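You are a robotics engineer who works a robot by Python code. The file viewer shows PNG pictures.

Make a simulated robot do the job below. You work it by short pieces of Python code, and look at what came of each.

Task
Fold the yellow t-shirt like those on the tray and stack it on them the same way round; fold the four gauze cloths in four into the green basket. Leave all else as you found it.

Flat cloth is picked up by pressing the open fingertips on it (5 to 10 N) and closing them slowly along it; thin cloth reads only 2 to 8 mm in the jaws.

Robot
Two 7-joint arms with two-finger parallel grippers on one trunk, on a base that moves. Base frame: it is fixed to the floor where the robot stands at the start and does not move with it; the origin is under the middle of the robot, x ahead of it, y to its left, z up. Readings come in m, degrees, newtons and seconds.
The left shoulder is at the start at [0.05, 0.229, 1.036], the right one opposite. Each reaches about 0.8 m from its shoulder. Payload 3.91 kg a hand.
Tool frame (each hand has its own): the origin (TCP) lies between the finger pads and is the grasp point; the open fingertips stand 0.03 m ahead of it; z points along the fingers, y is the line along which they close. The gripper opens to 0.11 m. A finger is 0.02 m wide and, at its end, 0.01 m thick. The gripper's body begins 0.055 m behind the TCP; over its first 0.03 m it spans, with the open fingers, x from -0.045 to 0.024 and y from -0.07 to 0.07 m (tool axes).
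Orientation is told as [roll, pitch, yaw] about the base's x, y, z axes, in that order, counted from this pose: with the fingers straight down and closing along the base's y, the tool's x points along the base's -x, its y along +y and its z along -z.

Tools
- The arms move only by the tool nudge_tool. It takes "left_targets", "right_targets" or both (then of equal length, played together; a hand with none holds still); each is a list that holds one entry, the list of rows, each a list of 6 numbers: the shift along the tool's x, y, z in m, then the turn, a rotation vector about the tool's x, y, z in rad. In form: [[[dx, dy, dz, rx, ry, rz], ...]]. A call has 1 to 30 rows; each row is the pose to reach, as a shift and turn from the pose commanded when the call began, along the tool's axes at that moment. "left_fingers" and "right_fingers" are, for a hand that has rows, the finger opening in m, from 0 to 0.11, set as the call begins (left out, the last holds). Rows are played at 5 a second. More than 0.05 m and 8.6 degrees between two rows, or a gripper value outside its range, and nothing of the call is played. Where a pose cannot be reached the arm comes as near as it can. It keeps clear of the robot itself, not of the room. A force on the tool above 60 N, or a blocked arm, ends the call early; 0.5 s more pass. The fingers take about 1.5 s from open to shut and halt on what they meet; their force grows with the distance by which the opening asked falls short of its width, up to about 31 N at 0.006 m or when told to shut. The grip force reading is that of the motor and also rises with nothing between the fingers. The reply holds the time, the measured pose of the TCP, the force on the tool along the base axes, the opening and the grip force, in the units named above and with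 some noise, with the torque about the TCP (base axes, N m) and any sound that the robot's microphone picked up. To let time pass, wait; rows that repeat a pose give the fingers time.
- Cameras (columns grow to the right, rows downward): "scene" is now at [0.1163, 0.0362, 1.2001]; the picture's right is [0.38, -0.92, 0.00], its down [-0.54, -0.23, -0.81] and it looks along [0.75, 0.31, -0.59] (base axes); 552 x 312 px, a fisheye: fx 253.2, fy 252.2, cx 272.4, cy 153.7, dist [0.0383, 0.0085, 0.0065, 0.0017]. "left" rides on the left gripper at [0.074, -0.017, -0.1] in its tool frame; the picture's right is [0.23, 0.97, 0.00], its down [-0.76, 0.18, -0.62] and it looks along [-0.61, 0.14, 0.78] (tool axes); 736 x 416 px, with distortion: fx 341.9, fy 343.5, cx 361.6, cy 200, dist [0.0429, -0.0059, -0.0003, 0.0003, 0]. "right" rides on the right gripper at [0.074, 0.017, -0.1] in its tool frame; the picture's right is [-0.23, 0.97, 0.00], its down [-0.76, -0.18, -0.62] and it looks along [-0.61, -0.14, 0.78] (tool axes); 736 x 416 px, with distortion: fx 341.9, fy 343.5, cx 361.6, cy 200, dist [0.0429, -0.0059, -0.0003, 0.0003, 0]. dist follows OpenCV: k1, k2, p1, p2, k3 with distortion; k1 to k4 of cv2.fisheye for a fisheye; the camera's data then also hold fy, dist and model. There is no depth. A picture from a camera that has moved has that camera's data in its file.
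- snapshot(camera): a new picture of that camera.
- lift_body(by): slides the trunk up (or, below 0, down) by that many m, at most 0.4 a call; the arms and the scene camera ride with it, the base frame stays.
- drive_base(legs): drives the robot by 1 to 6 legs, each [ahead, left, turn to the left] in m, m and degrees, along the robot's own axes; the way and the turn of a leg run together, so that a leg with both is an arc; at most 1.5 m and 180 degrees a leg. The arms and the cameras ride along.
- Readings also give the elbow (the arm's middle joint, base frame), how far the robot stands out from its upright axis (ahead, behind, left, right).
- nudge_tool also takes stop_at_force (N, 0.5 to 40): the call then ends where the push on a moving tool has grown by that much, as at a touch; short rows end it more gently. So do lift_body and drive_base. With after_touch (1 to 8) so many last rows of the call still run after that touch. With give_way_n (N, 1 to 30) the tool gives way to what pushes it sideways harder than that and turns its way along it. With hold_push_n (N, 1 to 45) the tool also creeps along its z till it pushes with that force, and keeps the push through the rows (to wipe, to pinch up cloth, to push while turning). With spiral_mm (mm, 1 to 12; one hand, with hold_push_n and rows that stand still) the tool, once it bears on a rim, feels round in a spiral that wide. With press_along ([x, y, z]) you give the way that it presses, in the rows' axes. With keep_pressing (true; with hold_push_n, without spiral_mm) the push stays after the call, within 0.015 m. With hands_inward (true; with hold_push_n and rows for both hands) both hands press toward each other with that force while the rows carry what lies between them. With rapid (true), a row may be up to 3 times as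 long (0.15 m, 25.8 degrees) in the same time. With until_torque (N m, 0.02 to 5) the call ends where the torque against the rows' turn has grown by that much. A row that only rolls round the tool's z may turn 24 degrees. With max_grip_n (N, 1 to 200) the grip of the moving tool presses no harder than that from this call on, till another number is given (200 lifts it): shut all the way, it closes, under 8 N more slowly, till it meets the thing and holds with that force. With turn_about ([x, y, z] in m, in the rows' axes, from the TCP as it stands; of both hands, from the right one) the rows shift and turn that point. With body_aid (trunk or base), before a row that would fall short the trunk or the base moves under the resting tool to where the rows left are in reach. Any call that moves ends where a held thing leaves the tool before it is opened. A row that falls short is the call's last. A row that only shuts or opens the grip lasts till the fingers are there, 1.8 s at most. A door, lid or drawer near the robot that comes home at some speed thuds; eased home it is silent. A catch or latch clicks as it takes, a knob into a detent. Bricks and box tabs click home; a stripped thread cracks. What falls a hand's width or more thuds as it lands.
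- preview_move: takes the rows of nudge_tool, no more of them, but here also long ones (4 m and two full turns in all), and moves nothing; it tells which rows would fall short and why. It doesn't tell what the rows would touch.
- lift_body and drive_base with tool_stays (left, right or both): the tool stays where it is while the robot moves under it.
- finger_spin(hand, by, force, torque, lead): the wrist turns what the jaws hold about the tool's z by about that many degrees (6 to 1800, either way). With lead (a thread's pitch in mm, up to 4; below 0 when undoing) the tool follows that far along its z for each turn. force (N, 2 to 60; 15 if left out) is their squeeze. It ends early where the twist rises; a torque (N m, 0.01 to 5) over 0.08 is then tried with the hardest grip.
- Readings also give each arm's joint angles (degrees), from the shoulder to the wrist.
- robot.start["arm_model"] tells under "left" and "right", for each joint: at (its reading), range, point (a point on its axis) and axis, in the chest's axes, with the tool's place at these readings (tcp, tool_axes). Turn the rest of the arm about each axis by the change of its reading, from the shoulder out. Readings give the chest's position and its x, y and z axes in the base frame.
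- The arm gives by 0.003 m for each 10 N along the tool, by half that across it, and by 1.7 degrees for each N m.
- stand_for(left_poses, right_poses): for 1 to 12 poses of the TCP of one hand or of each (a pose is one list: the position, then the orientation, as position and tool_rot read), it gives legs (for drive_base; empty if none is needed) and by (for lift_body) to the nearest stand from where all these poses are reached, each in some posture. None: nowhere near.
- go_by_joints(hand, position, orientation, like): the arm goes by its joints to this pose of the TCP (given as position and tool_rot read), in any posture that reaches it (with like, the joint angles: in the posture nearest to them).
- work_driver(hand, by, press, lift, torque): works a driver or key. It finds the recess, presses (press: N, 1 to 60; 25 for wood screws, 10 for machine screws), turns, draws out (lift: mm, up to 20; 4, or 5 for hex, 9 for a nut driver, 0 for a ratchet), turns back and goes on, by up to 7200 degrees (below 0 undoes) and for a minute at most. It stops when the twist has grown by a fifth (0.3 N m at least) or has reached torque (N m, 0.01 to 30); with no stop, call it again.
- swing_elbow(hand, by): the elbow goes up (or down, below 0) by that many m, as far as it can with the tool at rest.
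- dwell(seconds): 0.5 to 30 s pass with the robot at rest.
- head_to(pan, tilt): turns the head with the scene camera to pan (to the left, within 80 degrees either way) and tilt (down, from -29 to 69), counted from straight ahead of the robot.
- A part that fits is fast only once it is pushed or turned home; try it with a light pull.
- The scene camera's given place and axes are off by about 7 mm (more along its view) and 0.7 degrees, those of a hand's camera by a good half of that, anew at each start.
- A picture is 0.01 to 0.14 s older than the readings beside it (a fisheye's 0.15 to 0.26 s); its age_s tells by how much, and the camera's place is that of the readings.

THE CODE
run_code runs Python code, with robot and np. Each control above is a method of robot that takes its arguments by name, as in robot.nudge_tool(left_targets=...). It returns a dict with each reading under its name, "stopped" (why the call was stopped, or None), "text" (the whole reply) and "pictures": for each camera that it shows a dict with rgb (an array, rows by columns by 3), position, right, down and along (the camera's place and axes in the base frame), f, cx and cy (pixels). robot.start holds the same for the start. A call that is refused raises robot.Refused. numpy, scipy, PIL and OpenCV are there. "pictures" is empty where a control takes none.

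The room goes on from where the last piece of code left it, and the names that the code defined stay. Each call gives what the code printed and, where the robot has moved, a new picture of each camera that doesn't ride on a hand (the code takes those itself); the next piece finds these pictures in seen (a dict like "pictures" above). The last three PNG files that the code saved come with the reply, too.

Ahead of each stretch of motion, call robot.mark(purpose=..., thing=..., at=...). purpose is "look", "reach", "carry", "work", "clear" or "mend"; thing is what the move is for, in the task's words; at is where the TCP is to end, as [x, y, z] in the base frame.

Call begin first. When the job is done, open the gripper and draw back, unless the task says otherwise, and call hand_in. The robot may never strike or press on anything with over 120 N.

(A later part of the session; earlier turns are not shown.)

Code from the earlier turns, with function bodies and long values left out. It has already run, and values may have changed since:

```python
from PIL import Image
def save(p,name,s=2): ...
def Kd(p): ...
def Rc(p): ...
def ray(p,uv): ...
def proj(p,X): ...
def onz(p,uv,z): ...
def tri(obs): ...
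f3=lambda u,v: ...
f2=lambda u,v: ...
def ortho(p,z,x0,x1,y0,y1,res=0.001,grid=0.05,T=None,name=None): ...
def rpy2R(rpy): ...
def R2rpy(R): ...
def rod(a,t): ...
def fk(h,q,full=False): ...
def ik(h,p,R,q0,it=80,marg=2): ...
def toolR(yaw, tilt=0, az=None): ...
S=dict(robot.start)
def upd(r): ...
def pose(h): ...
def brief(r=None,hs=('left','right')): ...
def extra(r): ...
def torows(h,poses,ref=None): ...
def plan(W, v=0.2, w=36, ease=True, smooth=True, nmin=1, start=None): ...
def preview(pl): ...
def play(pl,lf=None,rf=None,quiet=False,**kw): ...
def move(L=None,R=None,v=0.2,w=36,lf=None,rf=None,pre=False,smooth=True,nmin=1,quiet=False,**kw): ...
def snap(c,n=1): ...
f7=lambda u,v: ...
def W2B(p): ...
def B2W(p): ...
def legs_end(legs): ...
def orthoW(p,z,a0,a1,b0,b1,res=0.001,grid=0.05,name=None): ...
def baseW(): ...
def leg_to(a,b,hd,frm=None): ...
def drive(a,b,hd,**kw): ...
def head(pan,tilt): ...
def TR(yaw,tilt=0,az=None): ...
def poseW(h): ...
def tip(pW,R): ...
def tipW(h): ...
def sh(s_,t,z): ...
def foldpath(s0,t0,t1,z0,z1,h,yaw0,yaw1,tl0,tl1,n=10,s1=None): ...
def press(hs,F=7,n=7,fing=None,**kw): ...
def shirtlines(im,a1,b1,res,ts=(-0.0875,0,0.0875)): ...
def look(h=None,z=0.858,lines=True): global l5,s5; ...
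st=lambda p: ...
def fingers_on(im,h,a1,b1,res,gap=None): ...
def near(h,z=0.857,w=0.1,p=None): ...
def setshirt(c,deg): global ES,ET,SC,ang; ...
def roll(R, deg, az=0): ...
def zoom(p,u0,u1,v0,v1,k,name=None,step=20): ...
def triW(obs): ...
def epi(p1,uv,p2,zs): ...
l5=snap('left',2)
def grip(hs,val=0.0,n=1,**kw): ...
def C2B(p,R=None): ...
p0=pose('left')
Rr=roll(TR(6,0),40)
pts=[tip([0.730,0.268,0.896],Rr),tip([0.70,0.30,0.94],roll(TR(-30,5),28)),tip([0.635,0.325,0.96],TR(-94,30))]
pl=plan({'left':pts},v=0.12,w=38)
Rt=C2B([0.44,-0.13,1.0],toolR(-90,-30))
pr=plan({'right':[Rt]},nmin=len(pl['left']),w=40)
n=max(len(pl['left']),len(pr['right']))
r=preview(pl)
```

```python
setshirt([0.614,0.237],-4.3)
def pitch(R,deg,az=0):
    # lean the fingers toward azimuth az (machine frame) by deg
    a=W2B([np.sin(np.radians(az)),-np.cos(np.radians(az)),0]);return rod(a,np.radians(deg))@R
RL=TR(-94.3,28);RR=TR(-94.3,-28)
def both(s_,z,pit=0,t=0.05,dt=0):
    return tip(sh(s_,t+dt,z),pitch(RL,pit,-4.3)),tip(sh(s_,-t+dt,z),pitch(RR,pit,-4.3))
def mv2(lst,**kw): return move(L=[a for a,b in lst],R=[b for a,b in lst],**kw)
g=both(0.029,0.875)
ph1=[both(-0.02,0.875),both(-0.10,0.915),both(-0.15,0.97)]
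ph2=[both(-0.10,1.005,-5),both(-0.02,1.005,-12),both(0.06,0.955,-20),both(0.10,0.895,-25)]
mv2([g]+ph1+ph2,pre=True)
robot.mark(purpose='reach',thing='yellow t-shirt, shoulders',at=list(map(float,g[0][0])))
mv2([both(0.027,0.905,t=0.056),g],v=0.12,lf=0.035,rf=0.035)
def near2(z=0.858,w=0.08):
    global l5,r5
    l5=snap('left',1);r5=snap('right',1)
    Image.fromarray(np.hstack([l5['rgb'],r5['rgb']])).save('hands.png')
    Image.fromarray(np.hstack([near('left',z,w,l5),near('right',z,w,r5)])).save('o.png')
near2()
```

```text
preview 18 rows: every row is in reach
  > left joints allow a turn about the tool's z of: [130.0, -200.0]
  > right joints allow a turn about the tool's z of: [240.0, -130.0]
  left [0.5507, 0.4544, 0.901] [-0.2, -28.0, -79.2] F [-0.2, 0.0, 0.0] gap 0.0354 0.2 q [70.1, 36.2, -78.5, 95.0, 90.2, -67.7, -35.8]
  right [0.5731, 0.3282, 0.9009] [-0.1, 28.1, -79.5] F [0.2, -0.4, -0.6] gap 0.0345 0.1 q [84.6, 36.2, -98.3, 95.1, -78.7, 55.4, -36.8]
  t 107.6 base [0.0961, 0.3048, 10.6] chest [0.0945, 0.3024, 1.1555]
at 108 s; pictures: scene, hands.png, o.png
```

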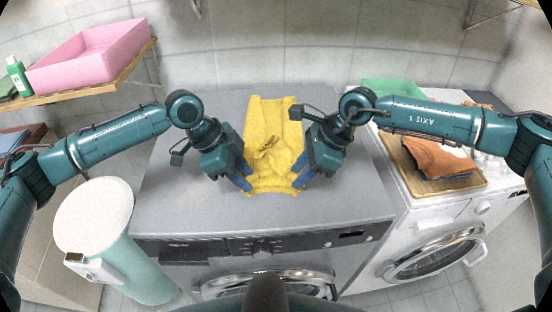

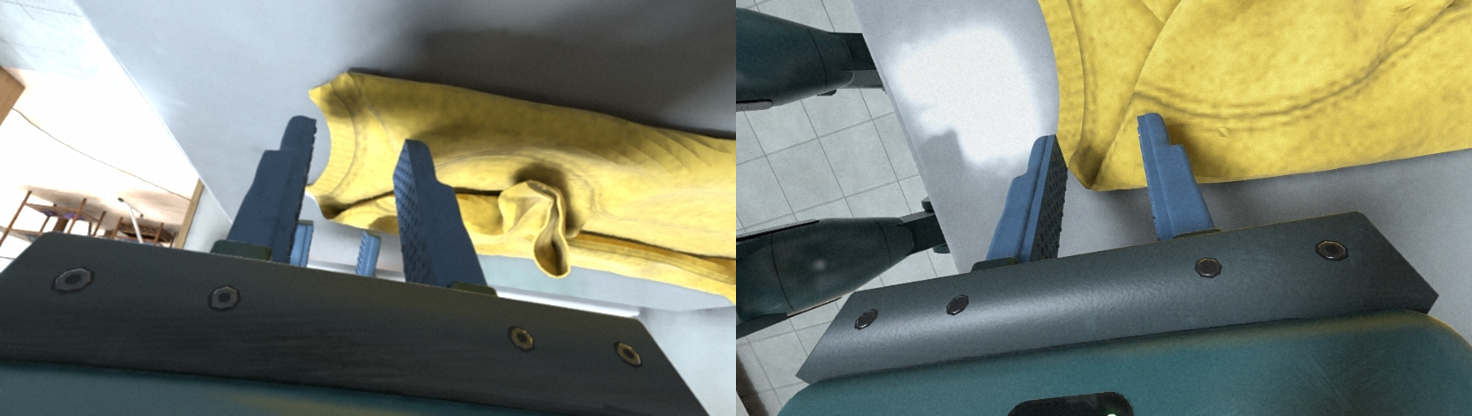

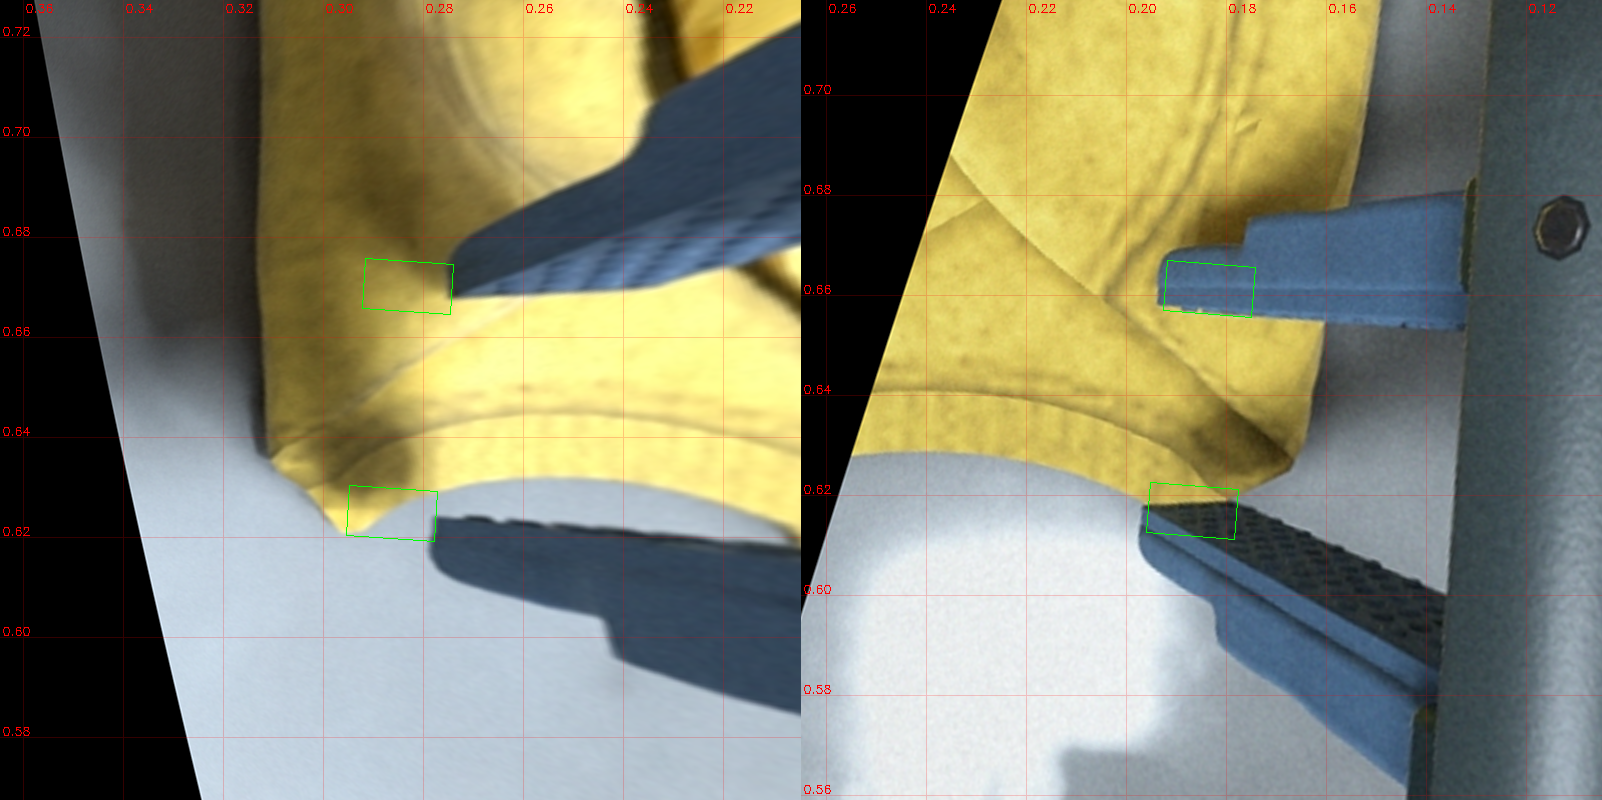

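```python
def press2(F=7,n=5,fing=None,hs=('left','right'),**kw):
    args={h+'_targets':[[[0.]*6]*n] for h in hs}
    if fing is not None:
        for h in hs: args[h+'_fingers']=fing
    r=upd(robot.nudge_tool(hold_push_n=F,**args,**kw))
    if r['stopped']:print('STOPPED',r['stopped'])
    for h in hs: print(' ',h,'tip',tipW(h),'F',S[h+'_wrist_force'],'gap',S[h+'_finger_gap'],S[h+'_gripper_force'],'t',S['t'])
    return r
move(L=[tip(sh(0.031,0.055,0.861),RL)],R=[tip(sh(0.033,-0.052,0.861),RR)],v=0.05,quiet=True)
press2(7,4)
press2(7,2,fing=0.0,max_grip_n=7.5)
near2()
```

```text
> left joints allow a turn about the tool's z of: [130.0, -210.0]
  > right joints allow a turn about the tool's z of: [240.0, -130.0]
  left tip [0.6488 0.2864 0.8578] F [-1.0, 0.9, 5.6] gap 0.0354 0.0 t 109.6
  right tip [0.6441 0.1861 0.8572] F [-0.5, -1.5, 4.8] gap 0.0345 0.0 t 109.6
  left tip [0.6492 0.2849 0.8579] F [0.8, -0.1, 8.1] gap 0.0058 7.6 t 112.1
  right tip [0.6447 0.1878 0.8572] F [0.8, -0.1, 7.4] gap 0.0026 14.9 t 112.1
at 112 s; pictures: scene, hands.png, o.png
```

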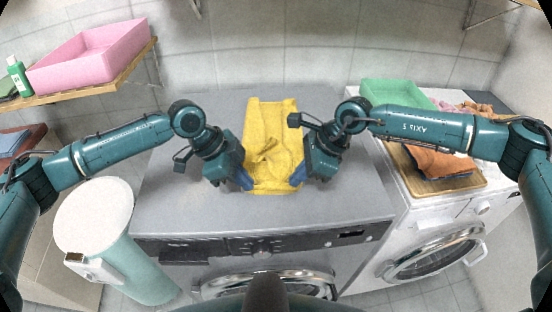

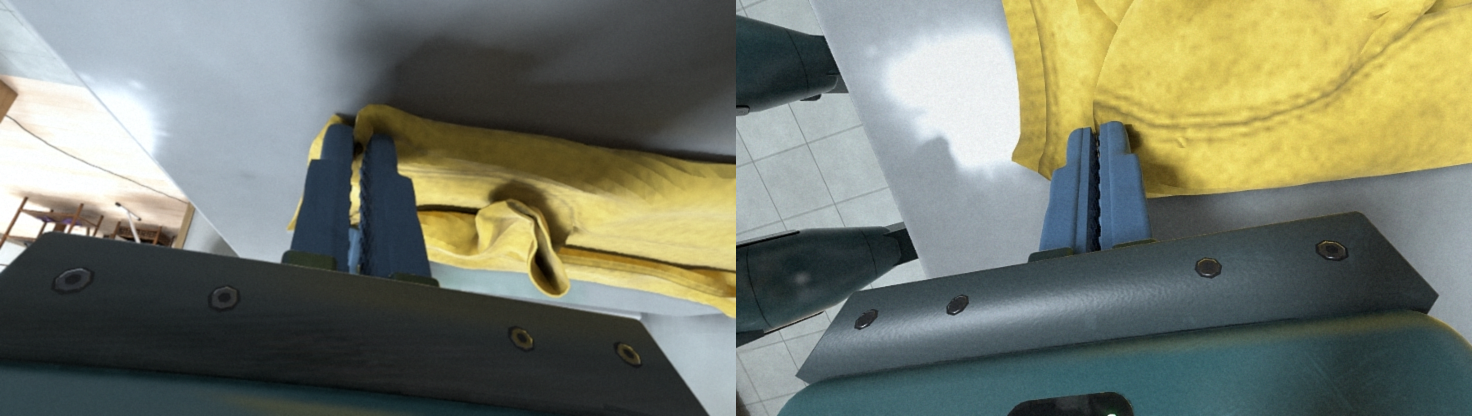

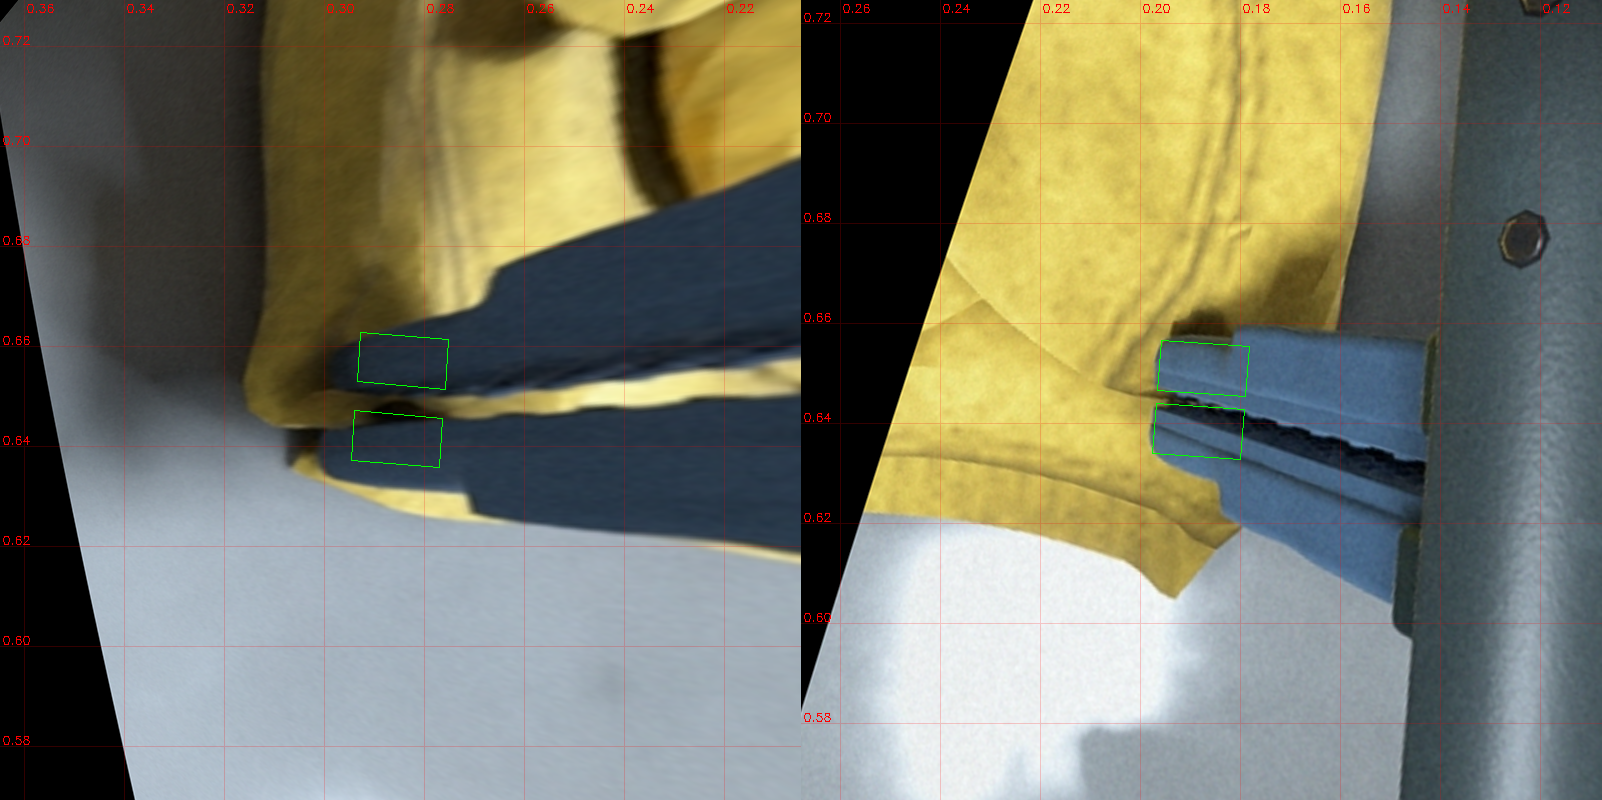

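```python
robot.mark(purpose='work',thing='yellow t-shirt, fold in half',at=list(map(float,both(0.10,0.895,-25)[0][0])))
mv2([both(0.0,0.885)],v=0.08,lf=0.0,rf=0.0,max_grip_n=200)
near2()
s5=snap('scene',3);zoom(s5,200,350,80,230,7,'scene.png',10)
```

```text
> left joints allow a turn about the tool's z of: [140.0, -200.0]
  > right joints allow a turn about the tool's z of: [230.0, -140.0]
  left [0.5208, 0.4489, 0.9072] [-0.6, -27.6, -79.2] F [0.0, -0.3, -0.1] gap 0.0052 4.8 q [69.4, 39.0, -78.2, 102.7, 88.3, -68.1, -30.7]
  right [0.5443, 0.3219, 0.9063] [-0.4, 27.6, -79.8] F [0.0, -0.2, -0.8] gap 0.0023 14.0 q [85.5, 39.0, -98.9, 102.7, -81.8, 55.1, -30.9]
  t 113.3 base [0.0961, 0.3048, 10.6] chest [0.0944, 0.3023, 1.1554]
at 113 s; pictures: scene, hands.png, o.png, scene.png
```

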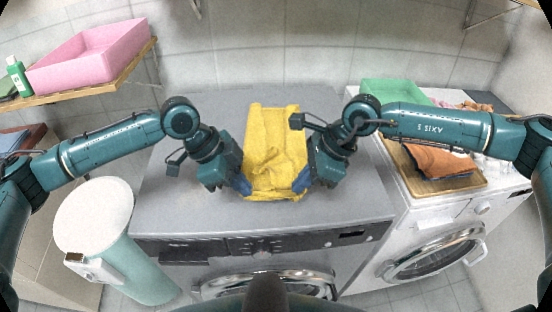

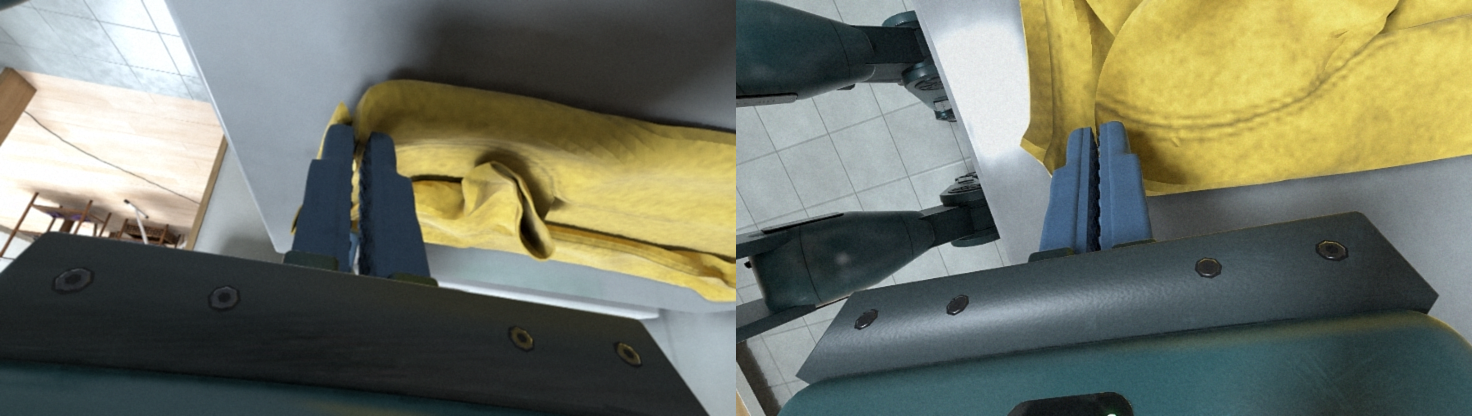

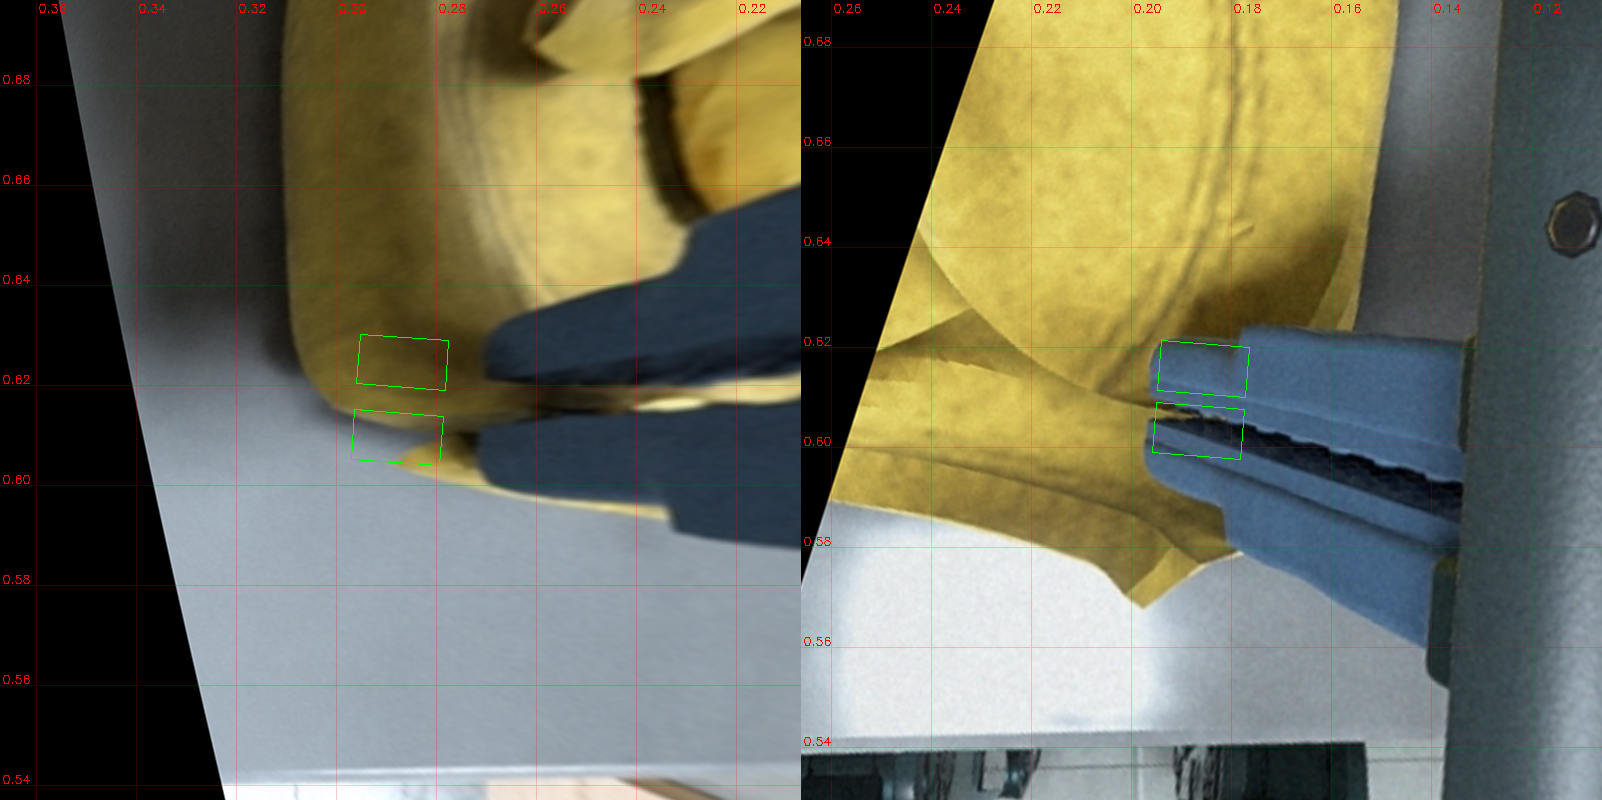

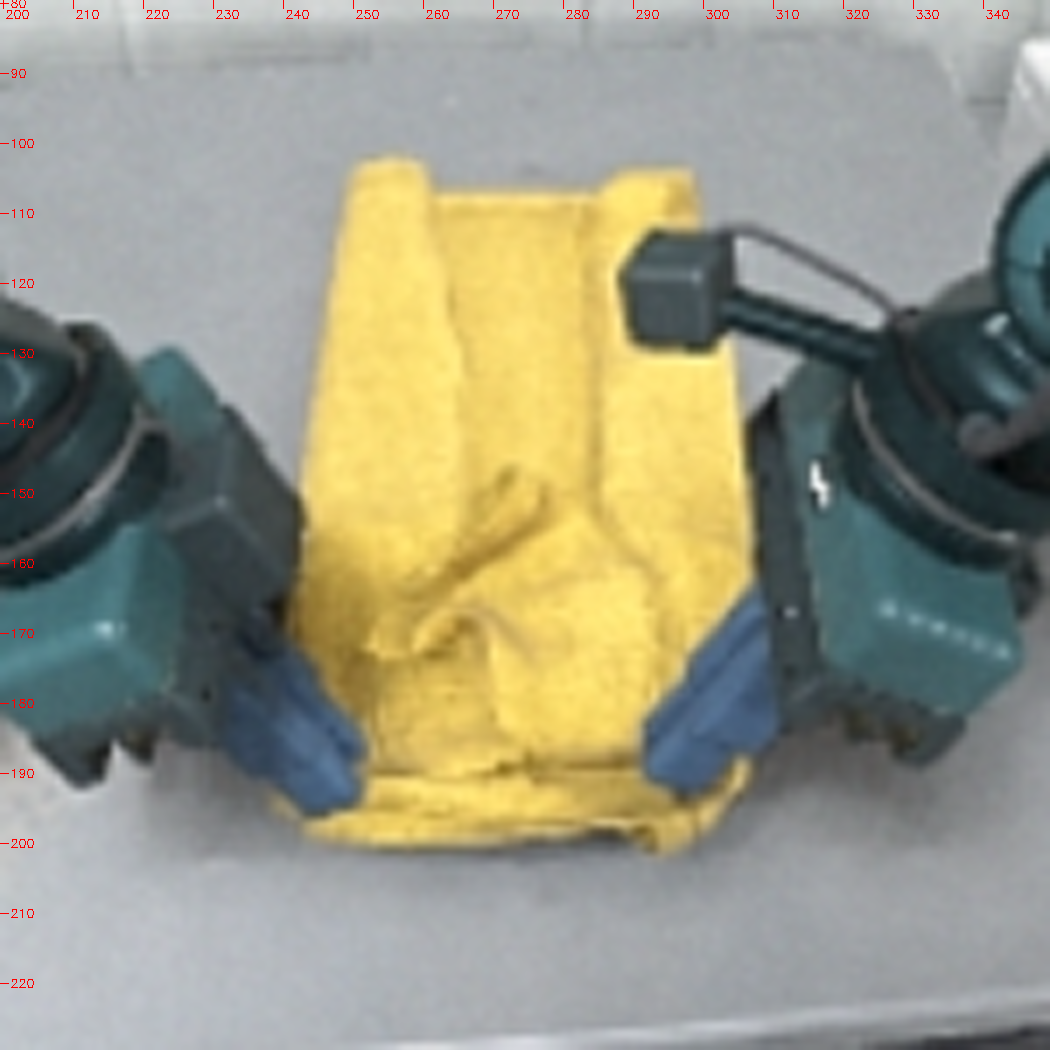

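```python
mv2([both(-0.09,0.915),both(-0.145,0.965),both(-0.12,1.0,-4)],v=0.10)
def look2(z=0.858,a0=0.42,a1=1.0,b0=-0.05,b1=0.55):
    global s5,l5,r5
    s5=snap('scene',3);l5=snap('left');r5=snap('right')
    Image.fromarray(np.hstack([l5['rgb'],r5['rgb']])).save('hands.png')
    zoom(s5,150,420,60,260,5,'scene.png',20)
    Image.fromarray(np.hstack([orthoW(p,z,a0,a1,b0,b1,0.001) for p in(l5,s5,r5)])).save('o.png')
    print('tips',tipW('left'),tipW('right'))
look2()
```

```text
> left joints allow a turn about the tool's z of: [160.0, -180.0]
  > right joints allow a turn about the tool's z of: [230.0, -160.0]
  left [0.4055, 0.4281, 1.0271] [-4.8, -28.3, -77.4] F [-0.2, -0.2, 0.1] gap 0.0052 4.4 q [79.0, 46.3, -69.6, 128.1, 100.1, -77.0, -8.4]
  right [0.4287, 0.3014, 1.0272] [-4.7, 27.8, -81.2] F [0.3, -0.1, -1.1] gap 0.0023 14.1 q [99.3, 47.4, -91.8, 127.9, -72.6, 63.4, -11.1]
  t 116.1 base [0.0961, 0.3048, 10.6] chest [0.0945, 0.3023, 1.1553]
tips [0.4984 0.2962 1.0008] [0.4905 0.196  1.0008]
at 116 s; pictures: scene, hands.png, scene.png, o.png
```

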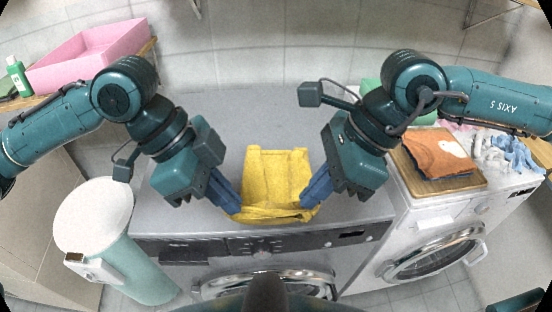

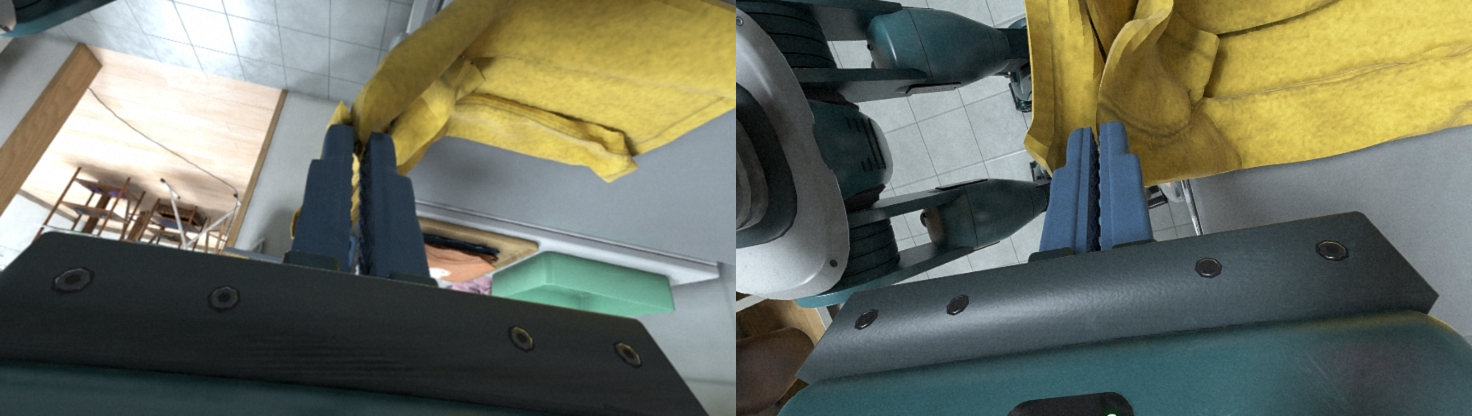

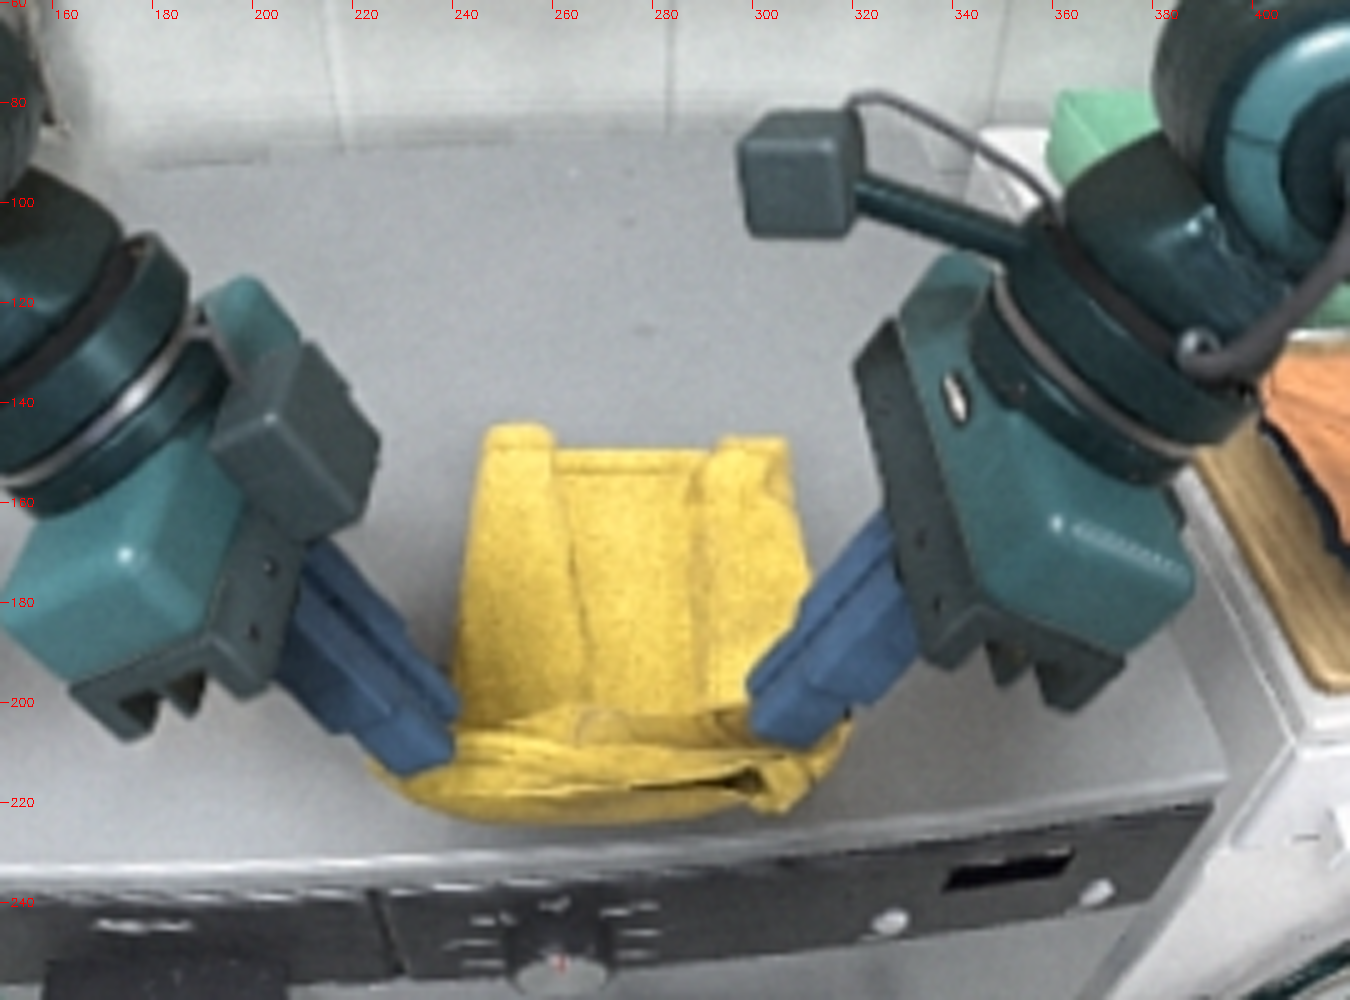

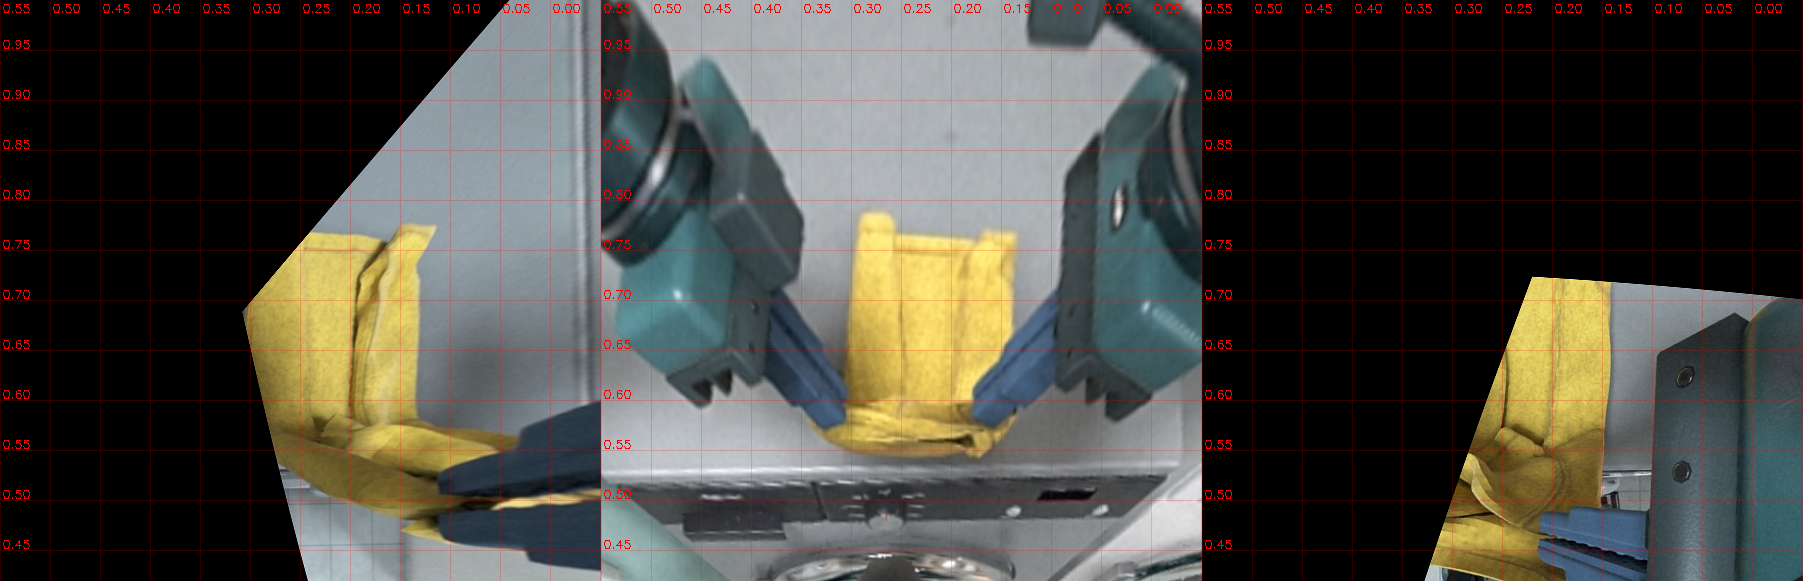

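```python
ph2=[both(-0.05,1.005,-10,dt=-0.003),both(0.02,0.988,-17,dt=-0.005),both(0.075,0.945,-23,dt=-0.007),both(0.104,0.892,-28,dt=-0.008)]
r=mv2(ph2,pre=True)
if 'every row' in r['text']:
    mv2(ph2,v=0.10)
    look2()
```

```text
preview 9 rows: every row is in reach
  > left joints allow a turn about the tool's z of: [110.0, -230.0]
  > right joints allow a turn about the tool's z of: [240.0, -110.0]
  left [0.6375, 0.4632, 0.9148] [-30.9, -24.3, -65.5] F [-0.3, 0.1, 0.1] gap 0.0049 4.5 q [77.8, 3.7, -73.8, 24.3, 107.0, -99.5, -61.7]
  right [0.6605, 0.3365, 0.9154] [-31.1, 24.6, -93.5] F [-0.3, 0.6, -0.2] gap 0.0023 14.3 q [81.5, 6.5, -91.5, 26.6, -55.5, 96.0, -63.4]
  t 120.0 base [0.0961, 0.3048, 10.6] chest [0.0943, 0.3024, 1.1557]
tips [0.7213 0.2719 0.8913] [0.7132 0.1716 0.892 ]
at 120 s; pictures: scene, hands.png, scene.png, o.png
```

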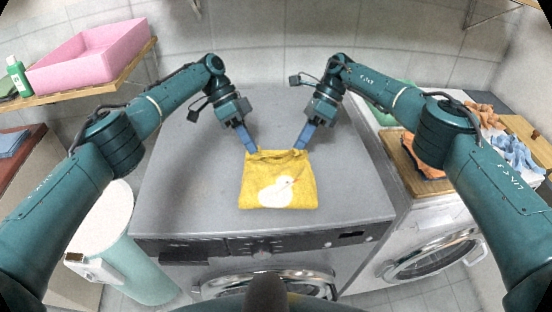

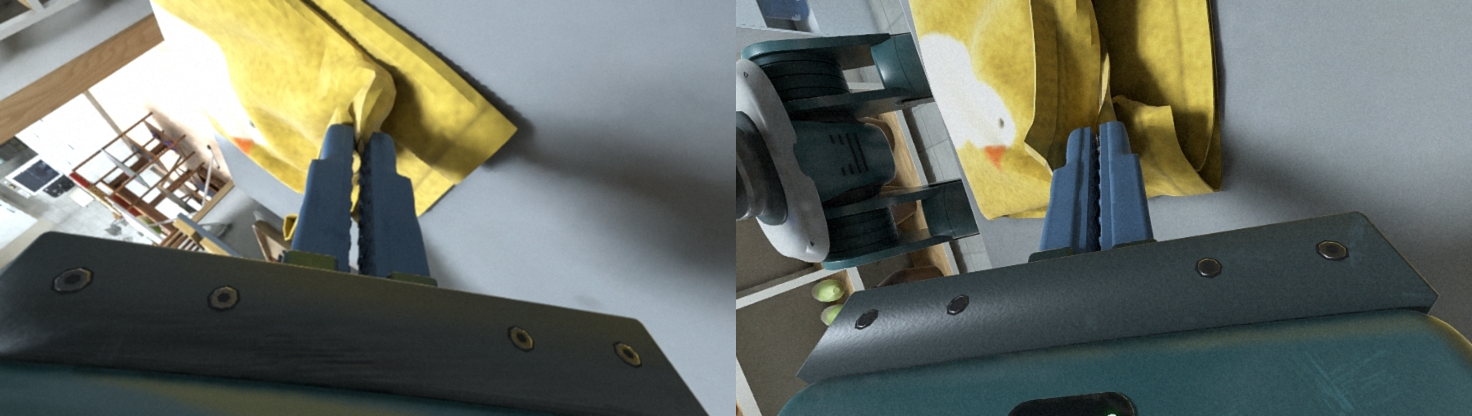

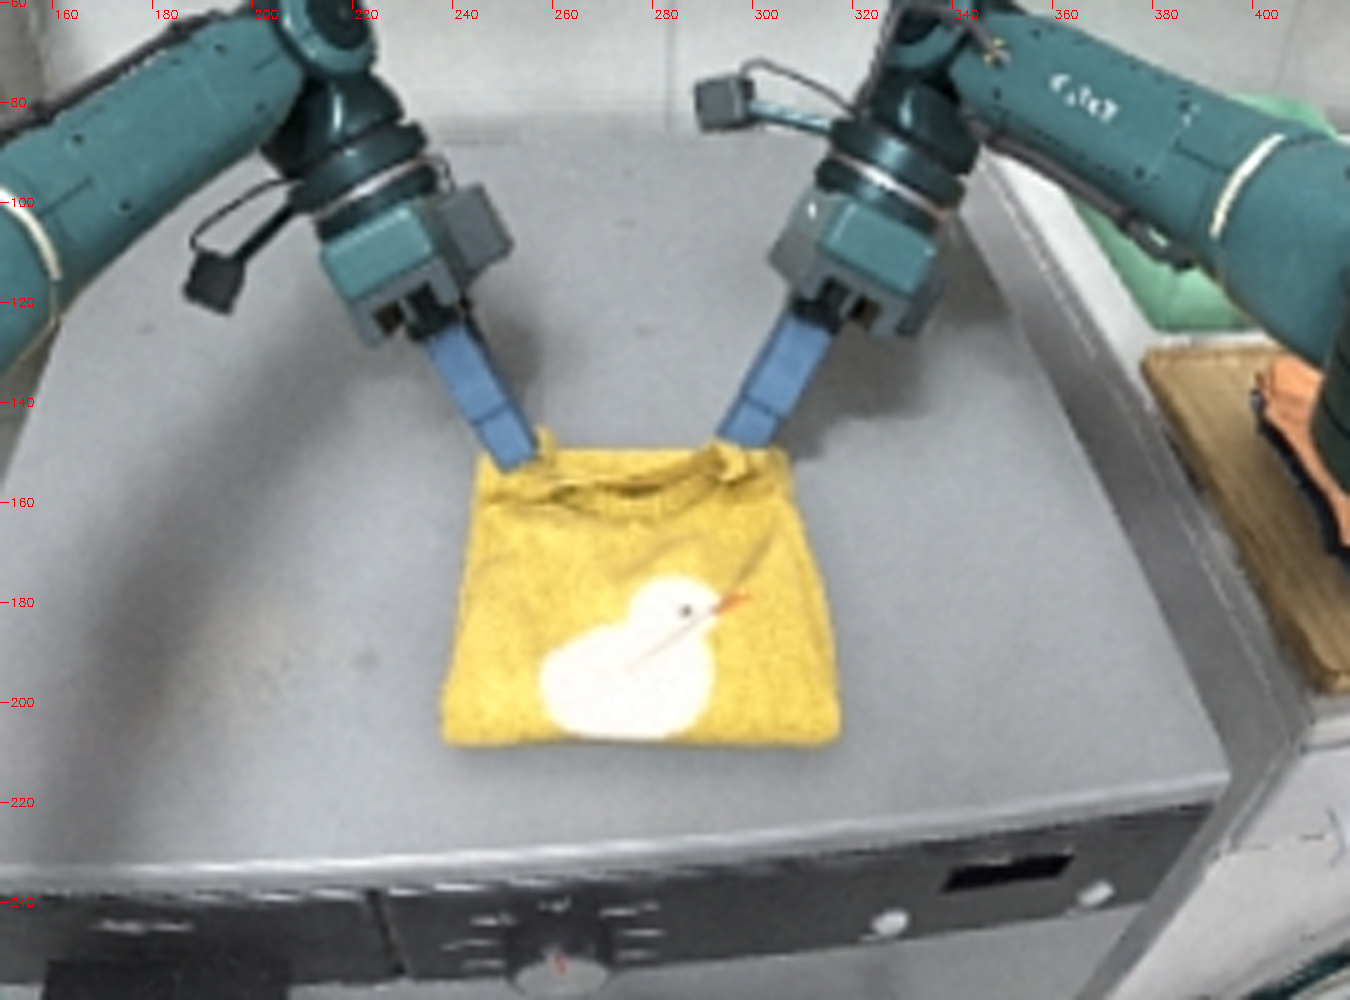

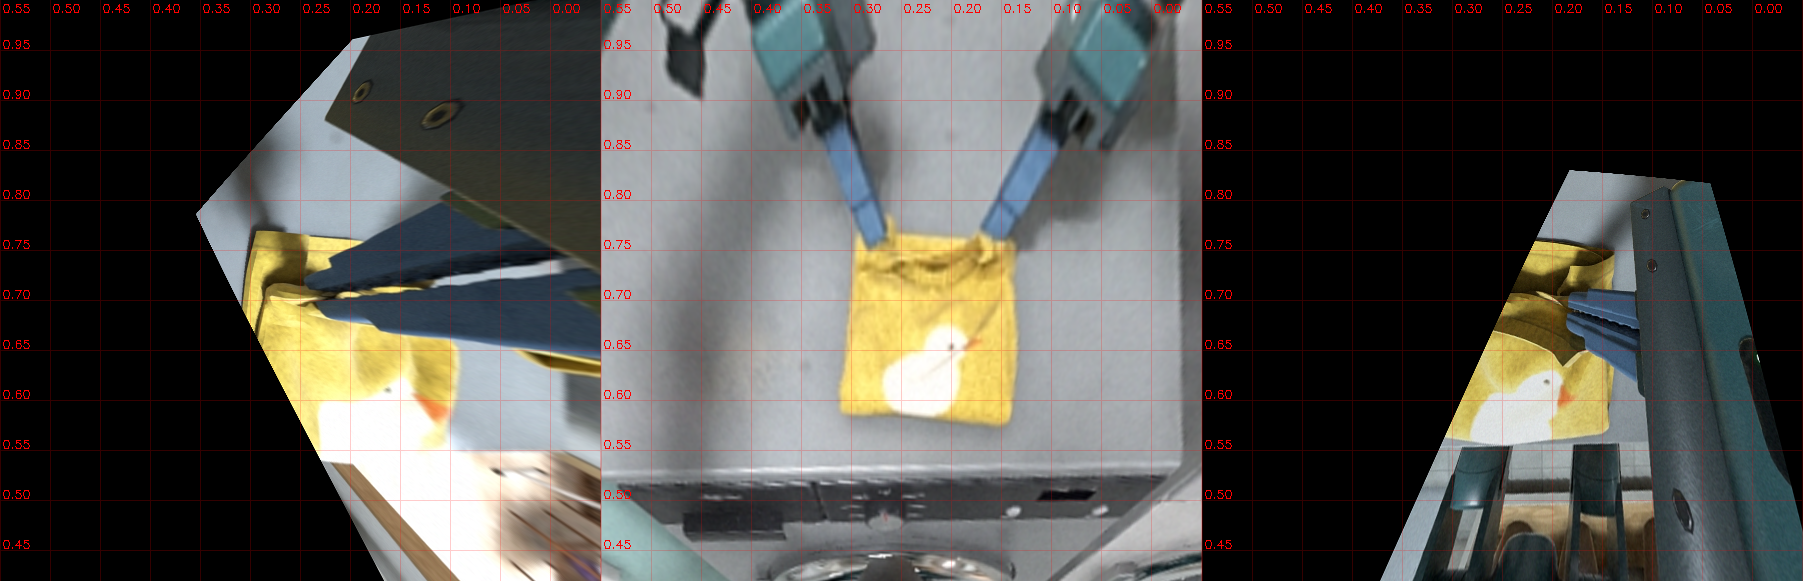

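```python
st0=both(0.110,0.886,-24,dt=-0.008)
seq=[both(0.135,0.885,-12,dt=-0.008),both(0.165,0.888,0,dt=-0.008),both(0.165,0.93,3,t=0.065,dt=-0.008),both(0.12,0.96,0,t=0.085,dt=-0.008)]
pl=plan({'left':[a for a,b in seq],'right':[b for a,b in seq]},v=0.08,w=30,start={'left':st0[0],'right':st0[1]})
pl['left']=[st0[0]]*2+pl['left'];pl['right']=[st0[1]]*2+pl['right']
r=preview(pl)
if 'every row' in r['text']:
    robot.mark(purpose='clear',thing='yellow t-shirt, smooth the collar',at=list(map(float,seq[-1][0][0])))
    play(pl,lf=0.03,rf=0.03)
    look2(z=0.875)
```

```text
preview 14 rows: every row is in reach
  > left joints allow a turn about the tool's z of: [120.0, -240.0]
  > right joints allow a turn about the tool's z of: [250.0, -120.0]
  left [0.6341, 0.4976, 0.9876] [0.2, -28.0, -79.4] F [-0.2, 0.3, 0.1] gap 0.0299 0.1 q [81.7, 29.1, -75.5, 71.7, 100.7, -78.9, -49.6]
  right [0.6716, 0.3022, 0.987] [0.2, 27.8, -79.7] F [-0.5, -0.5, -0.6] gap 0.0304 0.0 q [92.4, 31.4, -94.2, 71.9, -65.2, 70.2, -53.6]
  t 123.2 base [0.0961, 0.3048, 10.6] chest [0.0944, 0.3021, 1.1548]
tips [0.7392 0.3051 0.9611] [0.7277 0.1346 0.9605]
at 123 s; pictures: scene, hands.png, scene.png, o.png
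```

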